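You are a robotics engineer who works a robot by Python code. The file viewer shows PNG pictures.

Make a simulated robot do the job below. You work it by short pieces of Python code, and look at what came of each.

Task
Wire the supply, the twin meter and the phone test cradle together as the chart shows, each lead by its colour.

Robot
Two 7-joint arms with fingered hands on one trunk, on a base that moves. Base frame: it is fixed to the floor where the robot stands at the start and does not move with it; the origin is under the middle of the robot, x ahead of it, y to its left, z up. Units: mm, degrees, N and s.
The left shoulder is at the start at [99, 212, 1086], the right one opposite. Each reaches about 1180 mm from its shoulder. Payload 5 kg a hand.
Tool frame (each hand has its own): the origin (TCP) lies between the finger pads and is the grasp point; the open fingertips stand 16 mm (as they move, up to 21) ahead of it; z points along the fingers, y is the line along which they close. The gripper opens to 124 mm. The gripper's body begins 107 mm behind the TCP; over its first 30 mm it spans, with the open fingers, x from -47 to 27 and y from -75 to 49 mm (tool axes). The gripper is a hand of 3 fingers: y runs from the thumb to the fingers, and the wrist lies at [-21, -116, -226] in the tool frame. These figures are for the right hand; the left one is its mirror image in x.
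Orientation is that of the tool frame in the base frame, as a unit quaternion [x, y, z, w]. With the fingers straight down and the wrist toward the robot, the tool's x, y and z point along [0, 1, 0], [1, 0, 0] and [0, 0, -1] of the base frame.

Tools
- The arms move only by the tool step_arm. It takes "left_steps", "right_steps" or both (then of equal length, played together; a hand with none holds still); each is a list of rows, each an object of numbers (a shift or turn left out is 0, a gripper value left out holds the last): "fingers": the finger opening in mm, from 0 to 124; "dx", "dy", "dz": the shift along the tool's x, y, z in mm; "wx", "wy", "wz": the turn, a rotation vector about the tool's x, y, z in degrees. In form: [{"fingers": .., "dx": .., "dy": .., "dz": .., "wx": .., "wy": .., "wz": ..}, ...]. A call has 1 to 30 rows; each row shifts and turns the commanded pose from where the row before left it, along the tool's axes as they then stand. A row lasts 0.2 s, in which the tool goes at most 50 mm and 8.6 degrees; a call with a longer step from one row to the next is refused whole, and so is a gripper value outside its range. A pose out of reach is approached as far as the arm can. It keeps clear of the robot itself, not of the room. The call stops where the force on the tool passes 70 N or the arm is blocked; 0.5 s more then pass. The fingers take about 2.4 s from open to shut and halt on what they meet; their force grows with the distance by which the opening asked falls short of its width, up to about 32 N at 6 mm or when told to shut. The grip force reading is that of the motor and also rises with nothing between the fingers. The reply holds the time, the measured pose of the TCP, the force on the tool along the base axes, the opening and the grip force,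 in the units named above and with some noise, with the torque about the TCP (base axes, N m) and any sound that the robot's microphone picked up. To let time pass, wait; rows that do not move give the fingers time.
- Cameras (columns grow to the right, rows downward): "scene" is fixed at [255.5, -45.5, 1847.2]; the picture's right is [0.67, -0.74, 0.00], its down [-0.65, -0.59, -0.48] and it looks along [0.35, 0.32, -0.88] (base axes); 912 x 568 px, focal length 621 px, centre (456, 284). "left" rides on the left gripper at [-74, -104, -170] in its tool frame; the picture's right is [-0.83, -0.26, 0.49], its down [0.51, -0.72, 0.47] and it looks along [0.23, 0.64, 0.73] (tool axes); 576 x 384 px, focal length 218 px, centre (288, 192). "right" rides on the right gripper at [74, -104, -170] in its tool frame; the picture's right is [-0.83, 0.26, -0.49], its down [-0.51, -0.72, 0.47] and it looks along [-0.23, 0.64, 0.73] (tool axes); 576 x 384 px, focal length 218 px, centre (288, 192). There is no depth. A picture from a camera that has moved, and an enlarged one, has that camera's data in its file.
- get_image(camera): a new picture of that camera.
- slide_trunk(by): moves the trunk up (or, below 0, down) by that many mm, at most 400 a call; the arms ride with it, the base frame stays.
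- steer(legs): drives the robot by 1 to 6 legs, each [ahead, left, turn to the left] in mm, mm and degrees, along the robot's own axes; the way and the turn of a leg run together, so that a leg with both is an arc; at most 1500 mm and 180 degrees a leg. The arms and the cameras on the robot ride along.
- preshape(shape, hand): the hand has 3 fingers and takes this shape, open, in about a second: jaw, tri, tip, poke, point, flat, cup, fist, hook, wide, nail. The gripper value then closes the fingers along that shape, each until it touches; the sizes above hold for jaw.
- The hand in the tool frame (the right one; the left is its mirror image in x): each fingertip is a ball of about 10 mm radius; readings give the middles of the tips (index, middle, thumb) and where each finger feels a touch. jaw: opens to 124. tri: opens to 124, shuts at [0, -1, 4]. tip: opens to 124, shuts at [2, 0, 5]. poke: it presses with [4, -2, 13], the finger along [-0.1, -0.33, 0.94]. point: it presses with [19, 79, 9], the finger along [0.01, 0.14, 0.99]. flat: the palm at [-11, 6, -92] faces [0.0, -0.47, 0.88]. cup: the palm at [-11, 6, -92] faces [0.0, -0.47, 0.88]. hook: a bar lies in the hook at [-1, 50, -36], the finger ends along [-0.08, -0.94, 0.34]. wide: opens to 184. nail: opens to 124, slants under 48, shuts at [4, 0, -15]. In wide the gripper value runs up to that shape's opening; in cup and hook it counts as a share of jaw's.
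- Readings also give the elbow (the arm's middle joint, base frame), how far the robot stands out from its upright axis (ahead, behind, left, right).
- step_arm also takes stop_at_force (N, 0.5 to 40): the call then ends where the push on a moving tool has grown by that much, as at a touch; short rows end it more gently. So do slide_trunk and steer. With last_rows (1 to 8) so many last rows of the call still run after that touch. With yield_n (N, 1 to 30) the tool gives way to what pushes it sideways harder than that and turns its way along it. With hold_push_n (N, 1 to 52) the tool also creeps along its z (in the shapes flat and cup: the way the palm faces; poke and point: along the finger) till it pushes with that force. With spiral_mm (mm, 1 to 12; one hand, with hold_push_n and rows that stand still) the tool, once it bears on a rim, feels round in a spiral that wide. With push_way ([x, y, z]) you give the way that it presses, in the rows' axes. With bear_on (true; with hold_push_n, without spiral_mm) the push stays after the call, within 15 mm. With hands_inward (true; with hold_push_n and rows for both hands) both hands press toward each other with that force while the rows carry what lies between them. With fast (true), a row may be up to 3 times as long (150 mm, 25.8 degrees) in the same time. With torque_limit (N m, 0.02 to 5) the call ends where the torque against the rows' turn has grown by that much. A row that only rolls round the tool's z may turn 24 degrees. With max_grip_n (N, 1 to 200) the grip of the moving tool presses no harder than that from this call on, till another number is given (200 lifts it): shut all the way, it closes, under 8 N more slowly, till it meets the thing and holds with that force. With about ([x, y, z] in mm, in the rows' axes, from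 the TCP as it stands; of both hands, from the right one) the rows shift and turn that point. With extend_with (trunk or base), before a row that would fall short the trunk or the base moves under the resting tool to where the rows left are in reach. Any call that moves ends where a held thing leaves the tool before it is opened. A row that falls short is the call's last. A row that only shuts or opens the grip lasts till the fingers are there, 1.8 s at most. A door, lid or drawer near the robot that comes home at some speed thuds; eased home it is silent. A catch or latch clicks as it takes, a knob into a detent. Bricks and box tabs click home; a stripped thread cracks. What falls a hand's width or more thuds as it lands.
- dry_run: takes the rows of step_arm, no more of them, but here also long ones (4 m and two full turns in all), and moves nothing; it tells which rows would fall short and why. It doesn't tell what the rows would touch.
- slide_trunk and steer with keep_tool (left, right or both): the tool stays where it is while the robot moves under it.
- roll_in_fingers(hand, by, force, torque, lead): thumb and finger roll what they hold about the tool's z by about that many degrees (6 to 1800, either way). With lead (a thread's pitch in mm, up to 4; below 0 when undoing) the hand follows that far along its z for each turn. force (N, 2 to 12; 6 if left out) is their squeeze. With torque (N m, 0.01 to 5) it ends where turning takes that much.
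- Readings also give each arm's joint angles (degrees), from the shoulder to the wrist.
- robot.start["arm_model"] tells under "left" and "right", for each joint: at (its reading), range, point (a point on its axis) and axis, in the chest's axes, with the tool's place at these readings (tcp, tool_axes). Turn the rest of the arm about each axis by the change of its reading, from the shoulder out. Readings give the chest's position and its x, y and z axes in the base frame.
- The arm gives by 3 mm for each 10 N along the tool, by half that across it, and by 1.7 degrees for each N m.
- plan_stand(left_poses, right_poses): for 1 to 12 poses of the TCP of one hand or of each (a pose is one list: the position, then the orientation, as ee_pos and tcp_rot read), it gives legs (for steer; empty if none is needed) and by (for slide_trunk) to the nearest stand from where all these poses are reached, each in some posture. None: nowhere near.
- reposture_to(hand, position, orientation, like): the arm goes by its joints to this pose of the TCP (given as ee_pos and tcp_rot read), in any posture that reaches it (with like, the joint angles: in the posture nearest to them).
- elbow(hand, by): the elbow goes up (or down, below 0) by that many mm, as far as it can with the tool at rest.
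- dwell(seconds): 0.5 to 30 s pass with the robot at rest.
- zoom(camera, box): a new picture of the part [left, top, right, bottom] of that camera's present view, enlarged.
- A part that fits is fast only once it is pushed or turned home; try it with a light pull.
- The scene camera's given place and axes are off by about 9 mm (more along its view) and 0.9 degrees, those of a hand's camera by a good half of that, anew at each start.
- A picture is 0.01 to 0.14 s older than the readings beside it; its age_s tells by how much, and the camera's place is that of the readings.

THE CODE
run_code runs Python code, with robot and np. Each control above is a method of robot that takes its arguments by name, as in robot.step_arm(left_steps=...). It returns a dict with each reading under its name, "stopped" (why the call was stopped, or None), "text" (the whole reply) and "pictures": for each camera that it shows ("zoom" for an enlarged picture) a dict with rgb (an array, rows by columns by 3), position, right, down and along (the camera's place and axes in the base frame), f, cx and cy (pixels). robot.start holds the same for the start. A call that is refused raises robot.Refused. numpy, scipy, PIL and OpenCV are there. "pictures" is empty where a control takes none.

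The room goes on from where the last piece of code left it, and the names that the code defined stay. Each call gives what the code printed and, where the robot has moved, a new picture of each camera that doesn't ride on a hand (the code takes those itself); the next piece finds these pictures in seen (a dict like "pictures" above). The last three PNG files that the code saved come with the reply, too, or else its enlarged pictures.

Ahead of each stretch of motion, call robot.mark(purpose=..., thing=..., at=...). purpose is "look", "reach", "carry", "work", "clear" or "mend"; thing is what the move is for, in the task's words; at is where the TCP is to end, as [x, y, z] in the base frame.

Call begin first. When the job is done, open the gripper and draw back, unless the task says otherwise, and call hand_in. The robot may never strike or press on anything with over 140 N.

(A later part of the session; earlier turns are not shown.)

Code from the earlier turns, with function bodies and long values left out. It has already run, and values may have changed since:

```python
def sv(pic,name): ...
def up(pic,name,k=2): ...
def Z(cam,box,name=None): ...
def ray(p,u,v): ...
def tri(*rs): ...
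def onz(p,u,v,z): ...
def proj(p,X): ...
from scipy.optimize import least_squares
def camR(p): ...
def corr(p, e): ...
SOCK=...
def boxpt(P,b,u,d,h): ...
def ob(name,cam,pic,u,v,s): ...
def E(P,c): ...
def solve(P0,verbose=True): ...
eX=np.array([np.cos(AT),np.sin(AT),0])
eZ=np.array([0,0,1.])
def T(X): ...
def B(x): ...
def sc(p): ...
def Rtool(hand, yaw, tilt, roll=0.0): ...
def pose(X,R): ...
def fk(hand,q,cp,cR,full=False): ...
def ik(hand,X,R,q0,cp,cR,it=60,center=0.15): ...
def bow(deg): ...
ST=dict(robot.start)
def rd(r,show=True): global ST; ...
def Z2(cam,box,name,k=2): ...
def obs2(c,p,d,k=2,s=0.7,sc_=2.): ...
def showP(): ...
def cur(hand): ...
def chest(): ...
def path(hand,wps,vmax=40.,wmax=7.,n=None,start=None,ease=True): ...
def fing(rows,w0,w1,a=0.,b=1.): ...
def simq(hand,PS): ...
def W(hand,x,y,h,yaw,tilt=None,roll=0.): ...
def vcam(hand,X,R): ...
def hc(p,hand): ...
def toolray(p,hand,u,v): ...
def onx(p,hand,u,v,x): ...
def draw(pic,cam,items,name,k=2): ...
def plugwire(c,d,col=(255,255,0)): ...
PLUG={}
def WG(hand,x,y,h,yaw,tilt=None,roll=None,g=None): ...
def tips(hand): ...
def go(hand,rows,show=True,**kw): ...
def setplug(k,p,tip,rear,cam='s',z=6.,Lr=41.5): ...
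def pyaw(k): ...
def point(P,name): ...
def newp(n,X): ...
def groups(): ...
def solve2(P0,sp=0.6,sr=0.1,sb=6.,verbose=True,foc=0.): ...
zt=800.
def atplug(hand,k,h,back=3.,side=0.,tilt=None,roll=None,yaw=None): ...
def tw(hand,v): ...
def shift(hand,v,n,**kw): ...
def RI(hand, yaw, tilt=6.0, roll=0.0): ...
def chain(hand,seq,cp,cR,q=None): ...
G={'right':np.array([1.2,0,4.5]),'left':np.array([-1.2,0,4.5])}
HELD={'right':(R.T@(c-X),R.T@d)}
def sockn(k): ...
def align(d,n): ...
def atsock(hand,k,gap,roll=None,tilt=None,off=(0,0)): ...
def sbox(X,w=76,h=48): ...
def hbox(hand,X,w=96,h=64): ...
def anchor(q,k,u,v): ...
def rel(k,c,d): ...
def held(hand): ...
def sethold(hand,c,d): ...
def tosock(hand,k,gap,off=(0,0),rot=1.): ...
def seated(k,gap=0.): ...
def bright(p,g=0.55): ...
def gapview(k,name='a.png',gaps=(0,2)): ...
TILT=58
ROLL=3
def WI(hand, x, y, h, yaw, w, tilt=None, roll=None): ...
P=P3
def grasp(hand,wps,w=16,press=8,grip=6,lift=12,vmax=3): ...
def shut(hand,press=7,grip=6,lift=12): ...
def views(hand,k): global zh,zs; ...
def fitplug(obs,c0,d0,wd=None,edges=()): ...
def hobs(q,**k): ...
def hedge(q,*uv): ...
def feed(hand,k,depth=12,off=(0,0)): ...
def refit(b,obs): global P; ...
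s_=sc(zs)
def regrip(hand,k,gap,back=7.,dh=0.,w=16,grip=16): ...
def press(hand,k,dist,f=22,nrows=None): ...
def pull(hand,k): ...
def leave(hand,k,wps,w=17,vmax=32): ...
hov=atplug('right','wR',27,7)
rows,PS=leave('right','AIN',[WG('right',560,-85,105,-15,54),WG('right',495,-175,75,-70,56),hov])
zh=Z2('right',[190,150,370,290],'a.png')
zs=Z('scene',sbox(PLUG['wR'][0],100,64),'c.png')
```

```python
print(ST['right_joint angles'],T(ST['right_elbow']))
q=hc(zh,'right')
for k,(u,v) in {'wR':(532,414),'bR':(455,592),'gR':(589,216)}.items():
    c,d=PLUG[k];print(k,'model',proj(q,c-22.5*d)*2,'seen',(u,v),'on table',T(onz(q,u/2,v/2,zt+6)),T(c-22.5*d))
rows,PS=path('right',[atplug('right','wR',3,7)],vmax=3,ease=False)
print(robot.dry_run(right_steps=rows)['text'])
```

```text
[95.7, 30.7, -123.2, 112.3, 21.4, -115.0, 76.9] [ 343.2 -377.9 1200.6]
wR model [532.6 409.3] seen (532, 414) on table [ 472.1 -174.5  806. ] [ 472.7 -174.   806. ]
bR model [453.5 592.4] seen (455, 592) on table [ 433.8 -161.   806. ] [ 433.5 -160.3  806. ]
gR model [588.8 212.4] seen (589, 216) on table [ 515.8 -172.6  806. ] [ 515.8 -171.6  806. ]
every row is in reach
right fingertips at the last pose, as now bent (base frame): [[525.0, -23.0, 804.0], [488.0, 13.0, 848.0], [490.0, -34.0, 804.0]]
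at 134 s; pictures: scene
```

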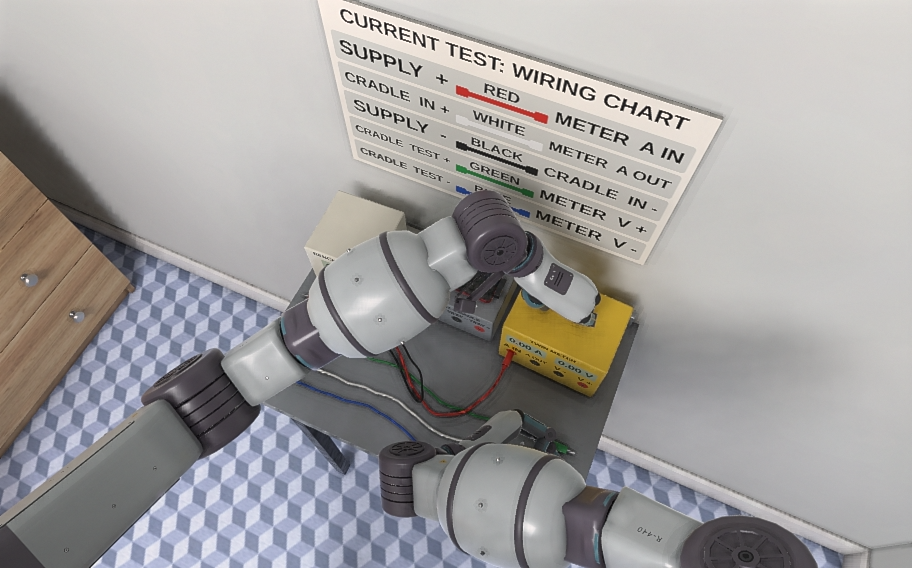

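```python
robot.mark(purpose='reach',thing='white lead, right plug',at=list(atplug('right','wR',10,7)[0]))
r=grasp('right',[atplug('right','wR',20,7,0.3),atplug('right','wR',3,7,0.3)],w=17,vmax=3.5)
X,R=cur('right')
if (X+R@G['right'])[2]-zt<12: shut('right')
zh=Z2('right',[240,190,350,270],'a.png')
print(ST['right_joint angles'],T(ST['left_force']))
```

```text
t 135.9 stop: stopped in row 7 (right hand): the force on the tool changed by as much as was asked; the commanded pose now lies on the row's line, as far along as the tool got | pinch [ 475.1 -186.9    9.3] F [ 0.6 -0.   2.1] w 15.4 g 0.1
    ["right joints allow a turn about the tool's z of: [20.0, -210.0]", "stopped in row 7 (right hand): the force on the tool changed by as much as was asked; the commanded pose now lies on the row's line, as far along as the tool got", 'right_touch: [[7.8, 19.8, 15.1], -, [3.7, -23.8, 16.7]]']
right index [ 494.5 -187.5    9.3] thumb [ 455.4 -187.4    9.7] tool [1.8, 19.3, 5.6] [-0.4, -19.7, 4.1]
t 137.6 stop: None | pinch [ 474.7 -187.6   10.4] F [ 1.7 -0.3  6.1] w 6.1 g 5.7
    ["right joints allow a turn about the tool's z of: [20.0, -210.0]", 'right_mean force: [0.63, 0.63, 5.75]', 'right_touch: [[4.5, 12.8, 12.5], -, [3.2, -4.1, 4.7]]']
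right index [ 489.8 -188.5    9.9] thumb [ 462.5 -186.9   11.8] tool [2.0, 15.0, 6.0] [-0.3, -12.1, 2.8]
t 138.5 stop: None | pinch [ 473.9 -188.3   19.6] F [ 0.6 -0.   0. ] w 2.1 g 2.8
    ["right joints allow a turn about the tool's z of: [20.0, -210.0]", 'right_touch: [[3.8, 5.7, 7.6], -, [2.9, -5.6, 5.9]]']
right index [ 486.5 -188.8   18.4] thumb [ 460.5 -189.1   21.1] tool [2.5, 12.5, 5.9] [-1.2, -13.3, 4.0]
[94.6, 30.6, -122.6, 111.5, 20.2, -114.5, 76.4] [-0.6 -1.3 20. ]
at 139 s; pictures: scene, a.png
```

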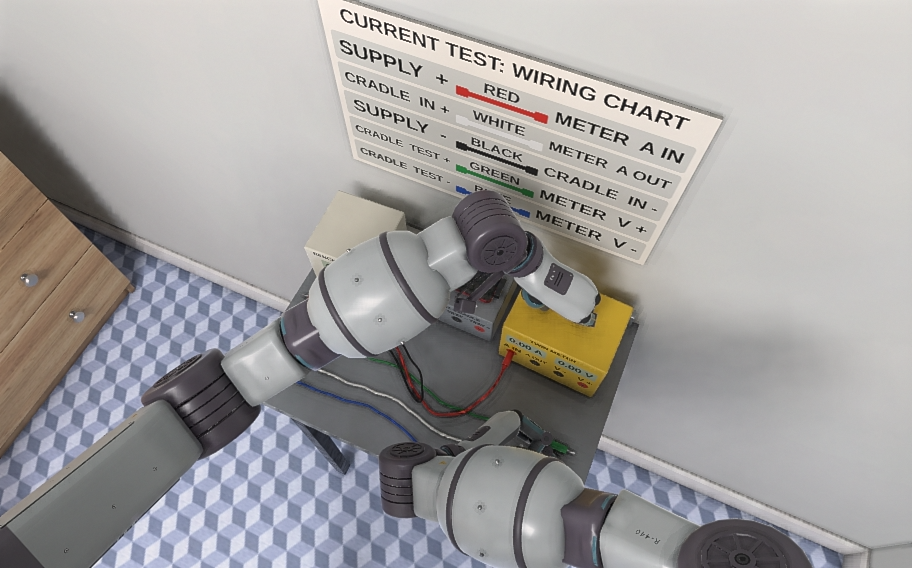

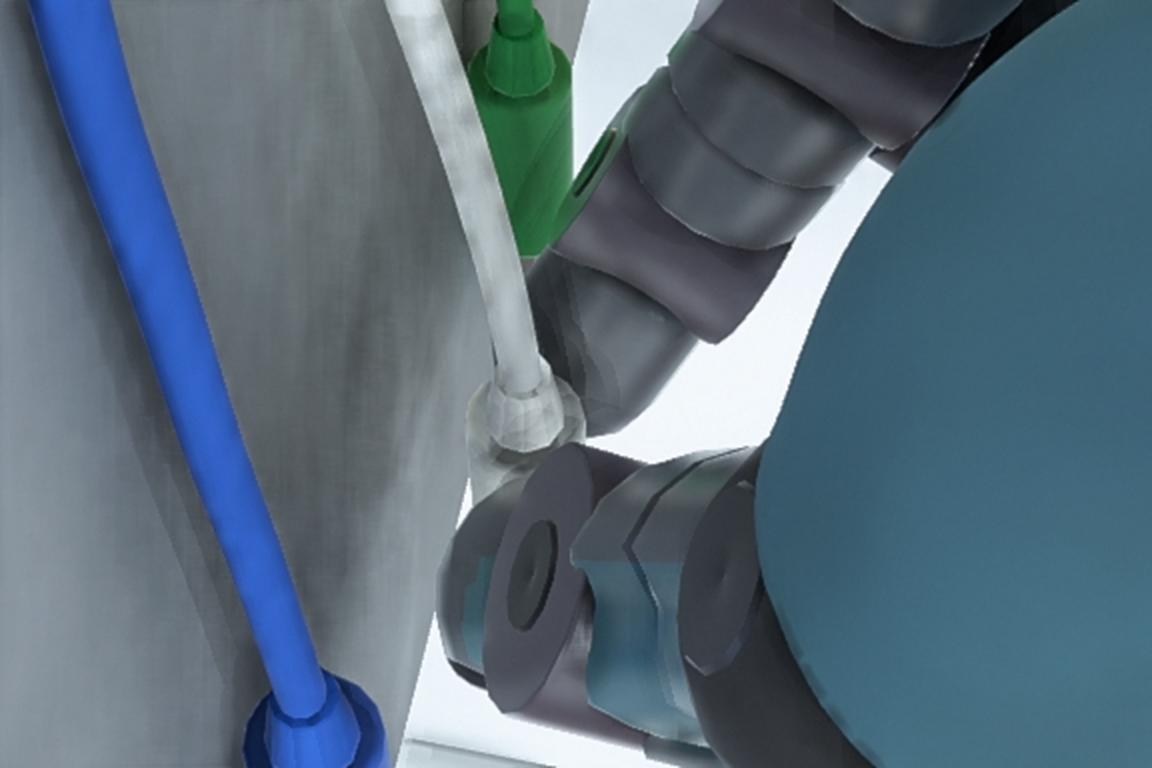

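```python
def guess(hand,back=7.,drop=4.):
    X,R=cur(hand);t=np.radians(TILT);dt=np.array([(-1 if hand=='right' else 1)*np.cos(t),0,np.sin(t)]);d=R@dt
    tp=ST[hand+'_fingertips'];g=G[hand].copy();g[1]=(tp[0][1]+tp[2][1])/2
    return X+R@g+back*d-drop*eZ,d
q=hc(zh,'right');c0,d0=guess('right',8)
c,d=fitplug(hobs(q,end=(519,376),rear=(526,424)),c0,d0,wd=0.03);print(T(c0)-[0,0,zt])
sethold('right',c0,d0);print(HELD['right'][0])
w=atsock('right','AOUT',8)
rows,PS=path('right',[WG('right',480,-183,42,-84),WG('right',525,-138,56,-42),w],vmax=24,wmax=6);print(len(rows));simq('right',PS)
robot.mark(purpose='carry',thing='white lead to METER A OUT',at=list(w[0]))
r=go('right',rows);tips('right');rel('AOUT',*held('right'))
def views(hand,k,other=True):
    global zh,zs,zo
    zh=Z2(hand,[225,180,345,275] if hand=='right' else [231,180,351,275],'a.png')
    o='left' if hand=='right' else 'right'
    if other: zo=Z2(o,hbox(o,point(P,k)-15*eX,78,52),'b.png')
    zs=Z('scene',sbox(point(P,k)-22*eX,66,42),'c.png')
views('right','AOUT')
```

```text
plug centre [ 470.2 -193.    15.9] tip [ 470.1 -220.5   16.3] yaw -90.0 pitch 0.8 res [ 0.6  0.1 -0.6 -0.1]
[ 473.5 -196.3   15.5]
[ 0.3 -0.6 13.4]
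19
right margins [1, 3, 4, 7, 9, 13, 17, 22, 21, 21, 21, 22, 23, 24, 26, 27, 29, 31, 32] q [  84.   58. -104.  112.  -31.  -22.   36.] elbow [ 186. -546. 1188.]
t 142.7 stop: None | pinch [ 583.6 -102.6   44.1] F [ 1.   0.5 -0.4] w 2.9 g 2.6
    ["right joints allow a turn about the tool's z of: [270.0, -40.0]", 'right_touch: [[3.3, 6.3, 6.7], -, [3.0, -4.8, 5.4]]']
right index [585.  -89.2  42.5] thumb [ 582.9 -115.4   44.2] tool [2.9, 13.4, 6.1] [0.5, -12.8, 4.2]
tip gap 7.2 left 1.2 up 0.3 | yaw -0.1 pitch 0.2
at 143 s; pictures: scene, a.png, b.png, c.png
```

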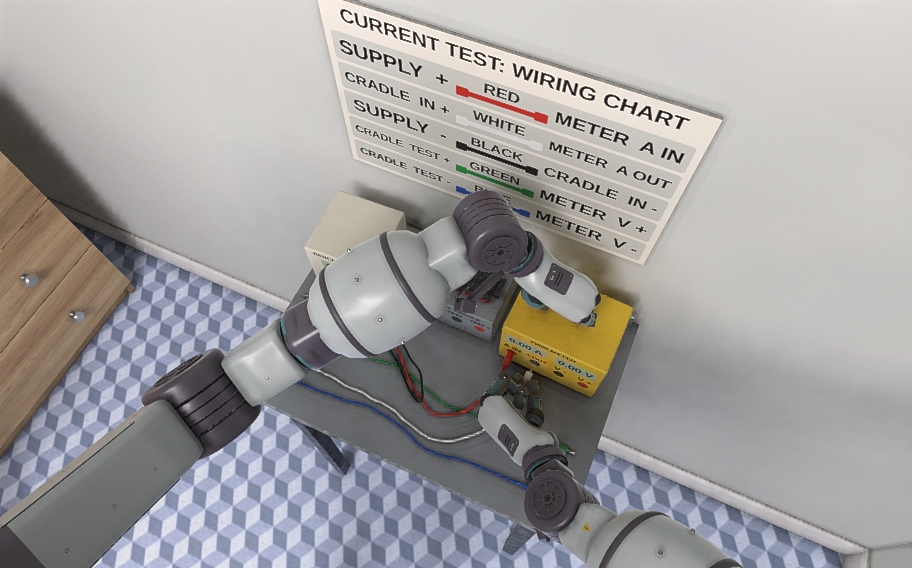

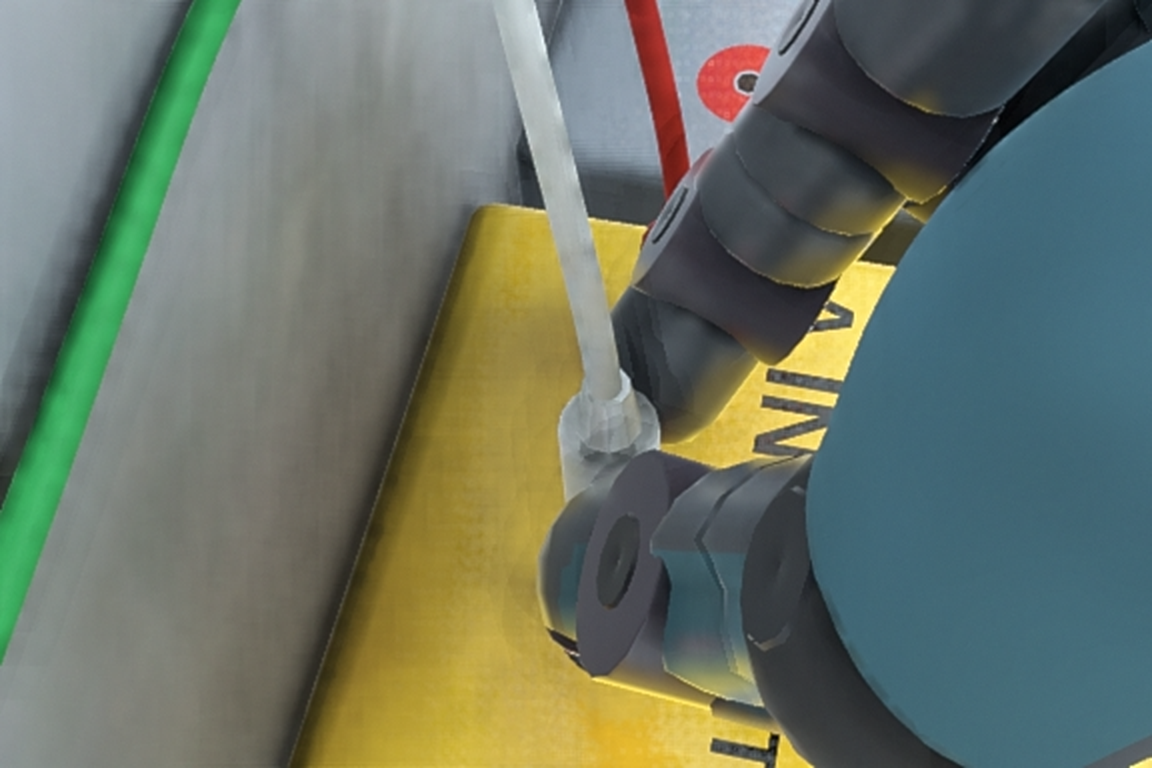

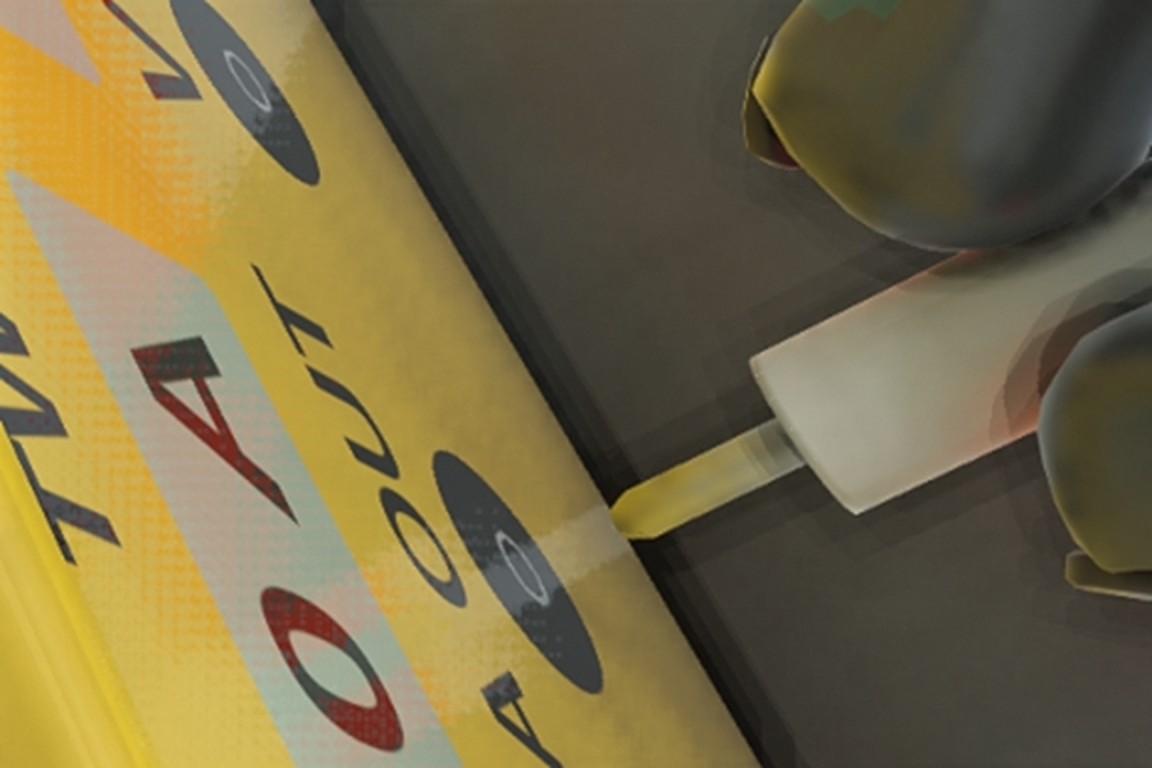

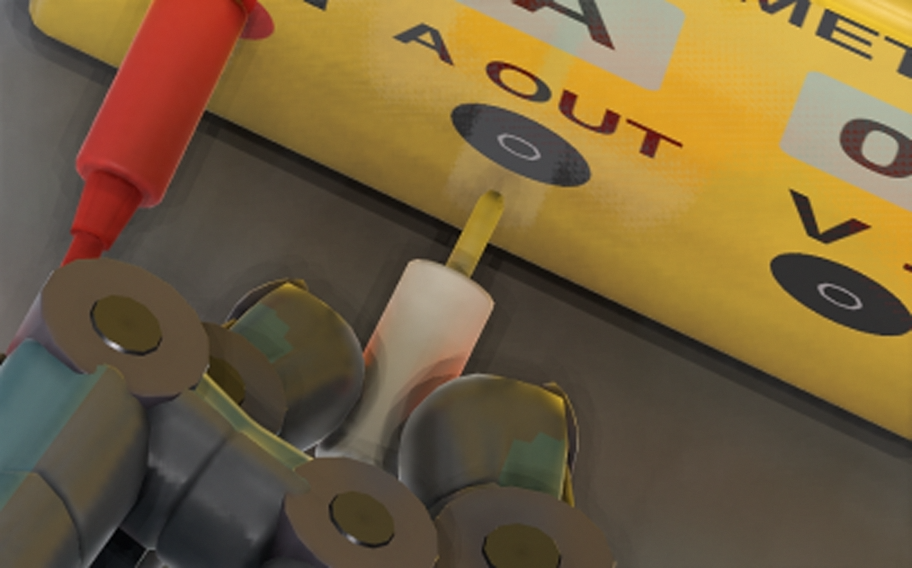

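```python
def est(hand,k,ss,st,sf,os_=None,ot=None,of=None,oe=(),h=None):
    s_=anchor(sc(zs),k,*ss);obs=[(s_,'tip',*st,2),(s_,'front',*sf,3)];ed=[]
    o='left' if hand=='right' else 'right'
    if os_:
        l_=anchor(hc(zo,o),k,os_[0]/2,os_[1]/2);obs+=[(l_,'tip',ot[0]/2,ot[1]/2,1.5)]
        if of: obs+=[(l_,'front',of[0]/2,of[1]/2,2)]
        ed+=hedge(l_,*oe)
    if h: q=hc(zh,hand);obs+=[(q,n,u/2,v/2,5 if os_ else 1.5) for n,(u,v) in h.items()]
    c,d=fitplug(obs,*held(hand),edges=ed,wd=0.1);rel(k,c,d);sethold(hand,c,d);return c,d
RB=5.9
est('right','AOUT',(519,146),(496,192),(452,282),(521,567),(613,526),(803,436),h=dict(end=(606,385),rear=(610,430)));
```

```text
anchor px [-2.4  0.9] mm [-0.3  0.1]
anchor px [13.8 12.9] mm [2.2 2.1]
plug centre [ 591.7 -104.1   39.1] tip [ 619.1 -106.3   39.4] yaw -4.6 pitch 0.7 res [-0.8  0.5 -0.7  0.3  0.4 -0.2 -2.2 -0.  -0.2 -0.4 -0.4 -0.9]
tip gap 7.0 left 0.3 up -0.5 | yaw -1.0 pitch 0.7
at 143 s; pictures: none, as the robot has not moved
```

```python
def feed(hand,k,depth=8,off=(0,0),f=3.):
    w=tosock(hand,k,3.,off);n=sockn(k)
    robot.mark(purpose='work',thing='plug into socket '+k,at=list(w[0]+(3+depth)*n))
    rows,PS=path(hand,[w],n=2);d=w[1].T@n*(depth+3)/6
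    rows+=[dict(dx=float(d[0]),dy=float(d[1]),dz=float(d[2])) for i in range(6)]
    r=go(hand,rows,stop_at_force=f);tips(hand);rel(k,*held(hand));return r
feed('right','AOUT')
views('right','AOUT')
```

```text
t 145.1 stop: stopped in row 8 (right hand): the force on the tool changed by as much as was asked; the commanded pose now lies on the row's line, as far along as the tool got | pinch [ 595.4 -105.2   45.4] F [ 0.   0.3 -0.2] w 4.1 g 4.8
    ["right joints allow a turn about the tool's z of: [270.0, -30.0]", "stopped in row 8 (right hand): the force on the tool changed by as much as was asked; the commanded pose now lies on the row's line, as far along as the tool got", 'right_touch: [[3.9, 5.7, 6.9], -, [2.4, -5.9, 5.3]]']
right index [596.2 -92.   43.8] thumb [ 594.2 -117.9   46.4] tool [3.0, 13.1, 5.9] [0.1, -12.7, 3.1]
tip gap -4.8 left -0.9 up 0.3 | yaw 0.0 pitch -0.2
at 145 s; pictures: scene, a.png, b.png, c.png
```

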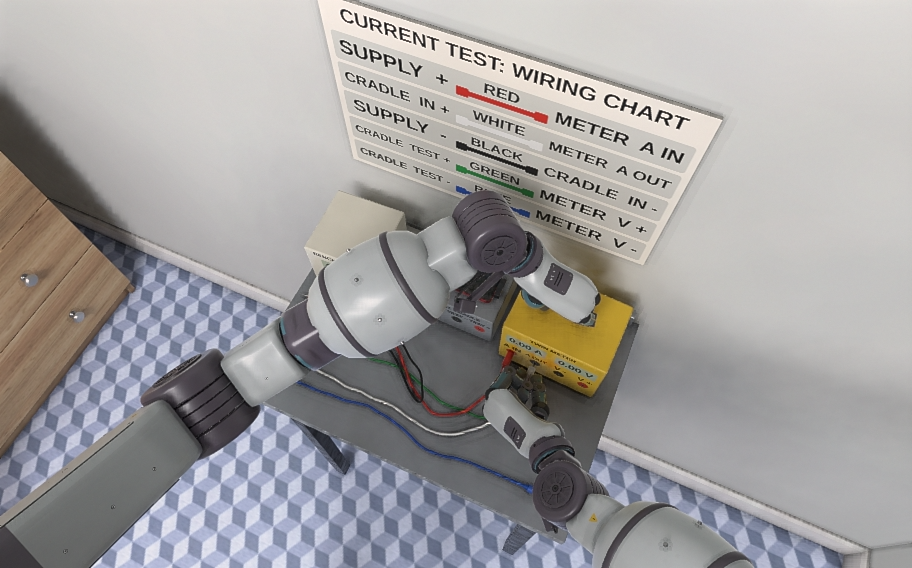

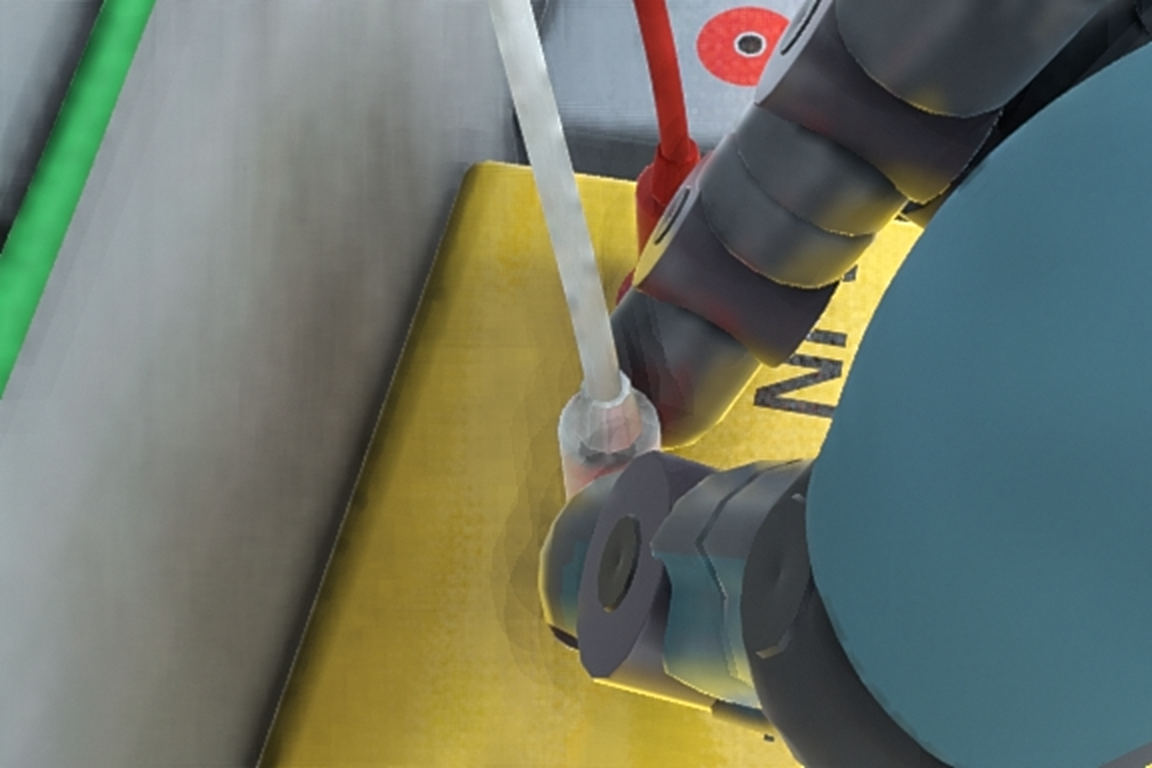

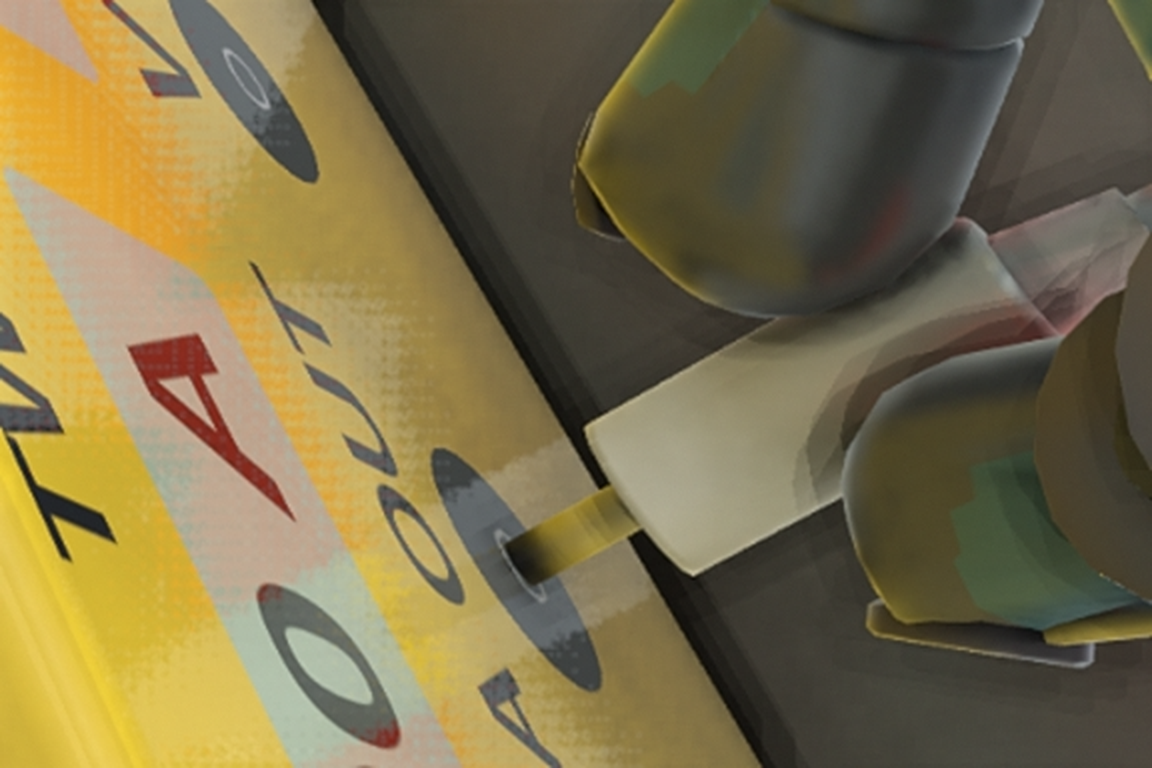

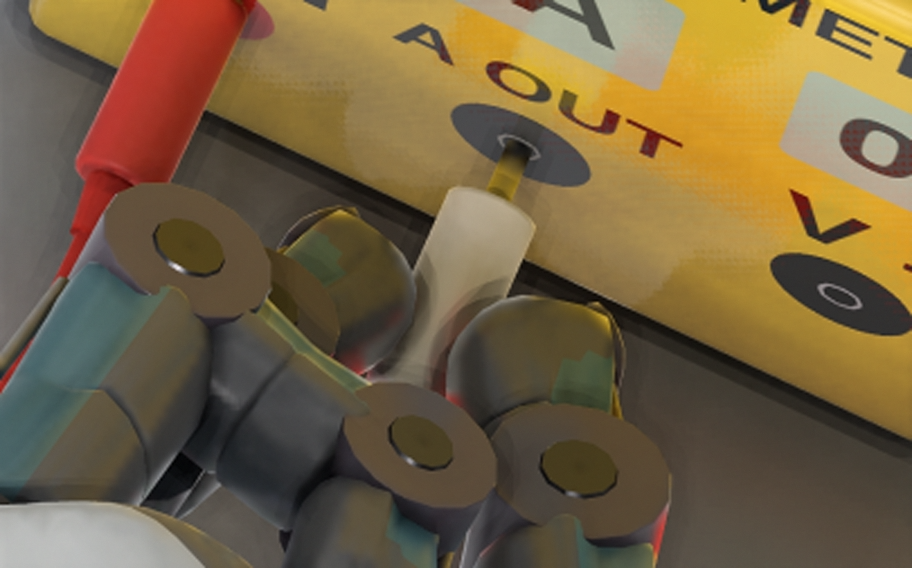

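```python
def pull(hand,k):
    n=T(sockn(k));f=-(T(ST[hand+'_force'])@n);dist=(f+4)/1.75
    robot.mark(purpose='work',thing='pull test at '+k,at=list(cur(hand)[0]-2*sockn(k)))
    r=go(hand,shift(hand,-n*dist,3)+[{},{}]);return r
robot.mark(purpose='work',thing='white lead into METER A OUT',at=list(cur('right')[0]+9*sockn('AOUT')-5*eZ))
regrip('right','AOUT',8.7,w=15)
r=press('right','AOUT',18,20)
if 'snap' in r['text']: pull('right','AOUT')
gapview('AOUT');
```

```text
t 148.1 stop: None | pinch [ 597.6 -104.4   39.4] F [1.  0.1 0.6] w 9.2 g 15.9
    ["right joints allow a turn about the tool's z of: [270.0, -40.0]", 'right_touch: [[4.2, 6.4, 6.0], -, [1.5, -6.2, 5.6]]']
right index [597.9 -92.4  38.2] thumb [ 596.2 -117.1   40.5] tool [2.9, 11.9, 5.1] [0.1, -12.7, 3.1]
t 150.8 stop: stopped in row 10 (right hand): the force on the tool changed by as much as was asked; the commanded pose now lies on the row's line, as far along as the tool got | pinch [ 601.8 -103.8   39.5] F [-4.5 -0.9  1.1] w 9.8 g 15.6
    ["right joints allow a turn about the tool's z of: [270.0, -40.0]", "stopped in row 10 (right hand): the force on the tool changed by as much as was asked; the commanded pose now lies on the row's line, as far along as the tool got", 'right_touch: [[3.9, 4.4, 4.6], -, [3.4, -5.7, 4.1]]']
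right index [600.5 -91.2  39. ] thumb [ 600.4 -116.5   40.5] tool [3.2, 12.5, 3.4] [0.1, -12.7, 3.1]
at 151 s; pictures: scene, a.png
```

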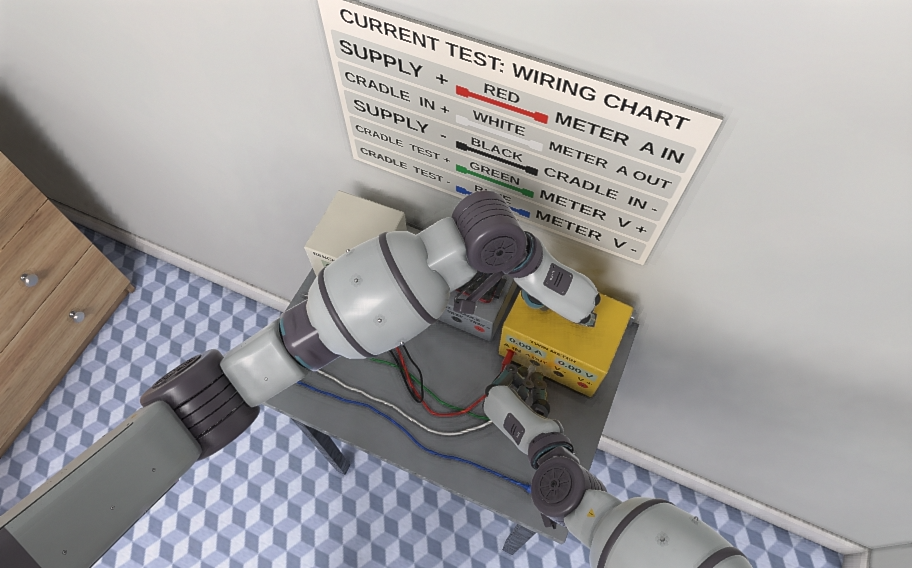

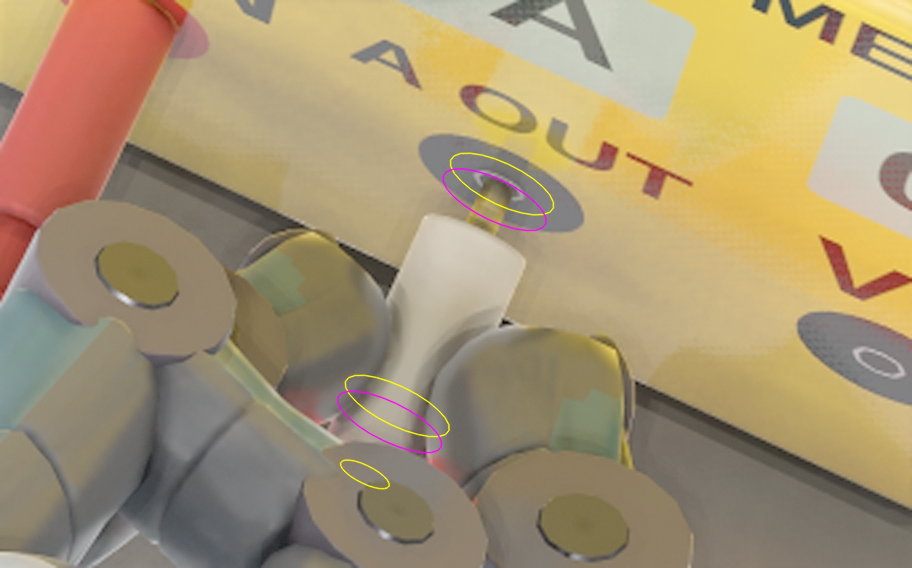

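```python
views('right','AOUT');print(T(ST['left_force']))
```

```text
[ 2.1 -2.5 22.6]
at 151 s; pictures: a.png, b.png, c.png
```

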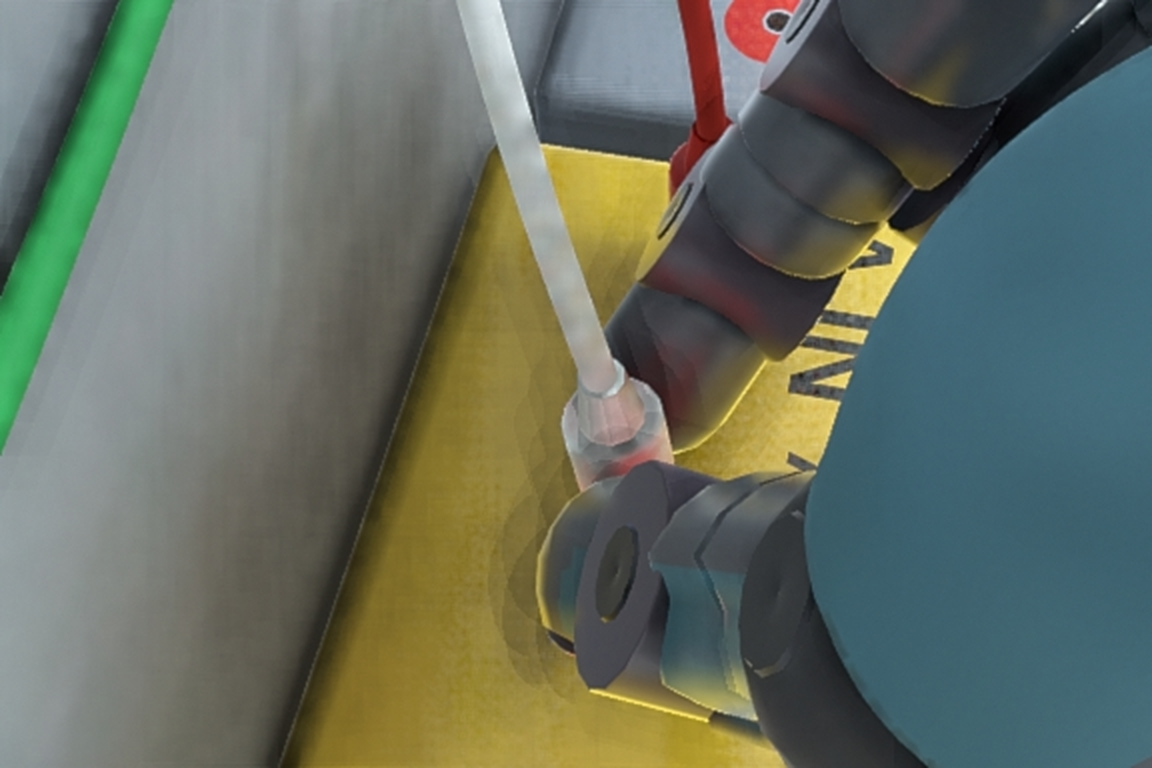

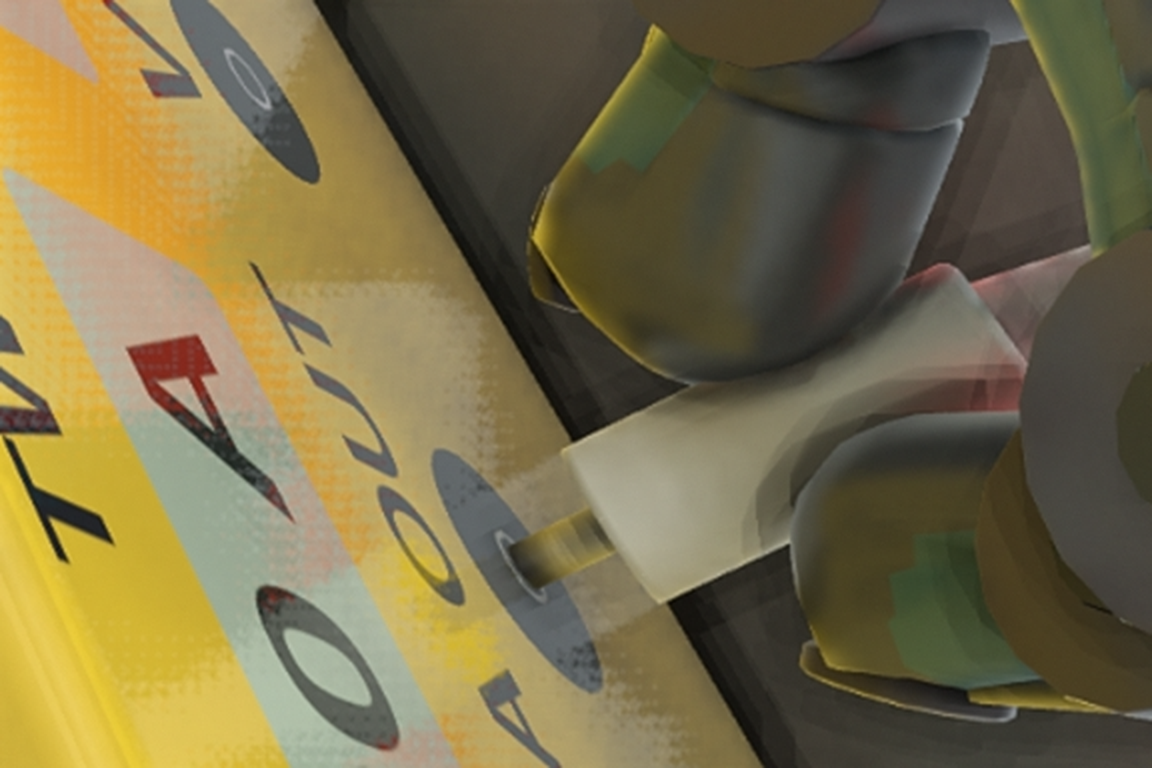

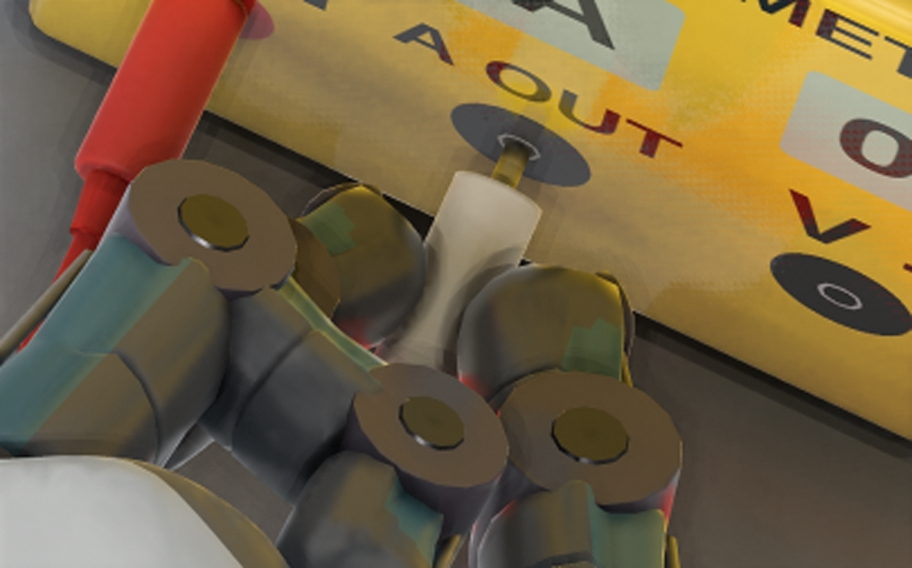

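```python
s_=anchor(sc(zs),'AOUT',519,146);l_=anchor(hc(zo,'left'),'AOUT',520/2,566/2);q=hc(zh,'right')
c,d=fitplug([(s_,'front',500,192,3),(l_,'front',612/2,527/2,1.5),(l_,'rear',1000/2,345/2,4)]+[(q,n_,u/2,v/2,2.5) for n_,(u,v) in dict(end=(601,377),rear=(613,421)).items()],*seated('AOUT',7),edges=hedge(l_,(566,448),(660,604),(785,548),(925,270)))
rel('AOUT',c,d)
def level(hand,k,c,d,over=0.):
    X,R=cur(hand);n=sockn(k);n2=n-eZ*np.radians(over);n2/=np.linalg.norm(n2);A=align(d,n2);pv=point(P,k)+2*n
    return pv+A@(X-pv),A@R
w=level('right','AOUT',c,d);print(T(w[0]-cur('right')[0]))
```

```text
anchor px [-2.4  0.9] mm [-0.3  0.1]
anchor px [14.2  9. ] mm [2.3 1.5]
plug centre [ 605.7 -105.9   36.9] tip [ 633.  -107.2   40. ] yaw -2.8 pitch 6.3 res [-1.1  0.4 -0.5  0.3 -0.5 -0.8  0.1 -0.2 -0.2 -0.9  1.7  0.6  2.1  0.7]
tip gap -6.9 left 0.2 up 0.1 | yaw 0.8 pitch 6.3
[0.6 0.4 3.3]
at 151 s; pictures: none, as the robot has not moved
```

```python
robot.mark(purpose='mend',thing='white lead at METER A OUT',at=list(w[0]))
rows,PS=path('right',[(w[0]-1.5*sockn('AOUT'),w[1])],n=3);r=go('right',rows);tips('right')
r=press('right','AOUT',17,20)
if 'snap' in r['text']: pull('right','AOUT')
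gapview('AOUT');
```

```text
t 151.8 stop: None | pinch [ 601.6 -104.5   42.6] F [-0.9  0.6 -0.4] w 9.8 g 8.5
    ["right joints allow a turn about the tool's z of: [270.0, -30.0]", 'right_touch: [[4.3, 5.1, 4.9], -, [3.5, -5.3, 4.7]]']
right index [600.5 -91.9  42.3] thumb [ 600.2 -117.2   43.7] tool [3.2, 12.5, 3.4] [0.1, -12.7, 3.1]
t 154.1 stop: None | pinch [ 612.1 -104.4   43.3] F [-18.2   0.3   3.6] w 7.8 g 16.2
    ["right joints allow a turn about the tool's z of: [270.0, -30.0]", 'heard: snap', 'right_touch: [[5.4, 5.8, 6.4], -, [5.2, -6.3, 5.6]]']
right index [612.1 -92.3  41.1] thumb [ 609.1 -117.2   43.1] tool [3.9, 11.9, 5.5] [2.1, -13.0, 2.6]
t 155.3 stop: None | pinch [ 608.6 -104.8   43.4] F [3.1 0.4 1.4] w 8.8 g 16.1
    ["right joints allow a turn about the tool's z of: [270.0, -30.0]", 'right_mean force: [2.27, 1.9, 1.3]', 'right_touch: [[4.2, 6.3, 5.7], -, [2.9, -5.6, 5.0]]']
at 155 s; pictures: scene, a.png
```

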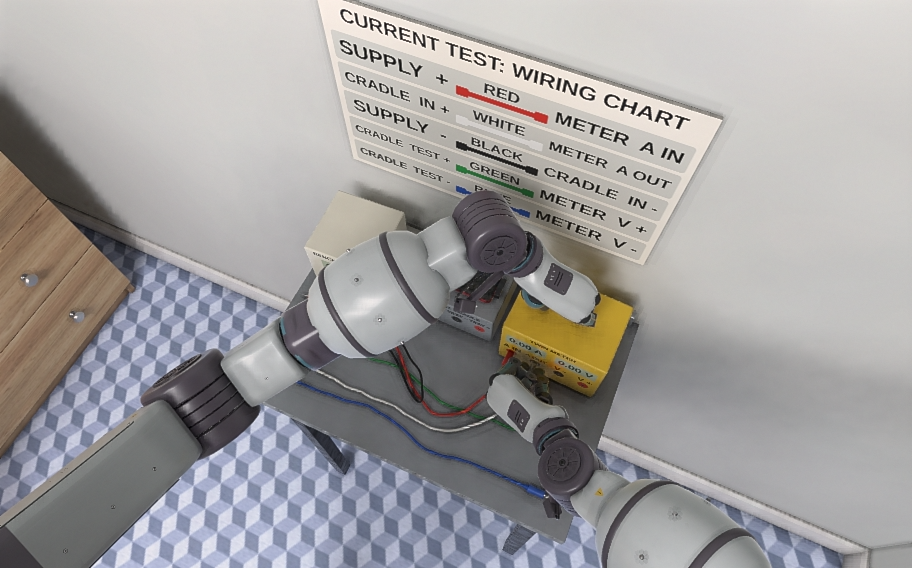

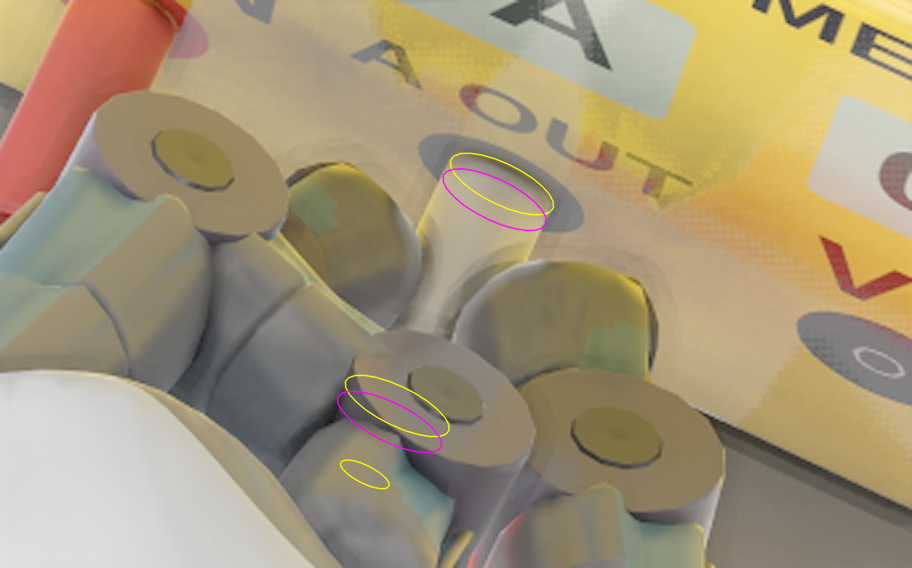

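```python
hov=atplug('right','gR',27,7)
rows,PS=leave('right','AOUT',[WG('right',565,-135,95,-20,55),WG('right',525,-190,65,-72,56),hov])
robot.mark(purpose='reach',thing='green lead, right plug',at=list(hov[0]))
r=go('right',rows);tips('right')
zh=Z2('right',[190,130,400,290],'a.png')
zs=Z('scene',sbox(PLUG['gR'][0],110,70),'c.png')
```

```text
right margins [25, 25, 26, 25, 22, 21, 20, 20, 20, 21, 22, 22, 17, 12, 8, 5, 3, 0] q [  68.   35.  -86.  106.   -6. -115.   46.] elbow [ 245. -407. 1054.]
t 160.8 stop: None | pinch [ 517.4 -187.1   27.3] F [-0.1  0.   0.2] w 17.5 g 0.0
    ["right joints allow a turn about the tool's z of: [0.0, -120.0]"]
right index [ 535.6 -187.9   27.7] thumb [ 496.9 -187.2   27.9] tool [1.4, 18.3, 5.1] [-0.4, -20.4, 4.1]
at 161 s; pictures: scene, a.png, c.png
```

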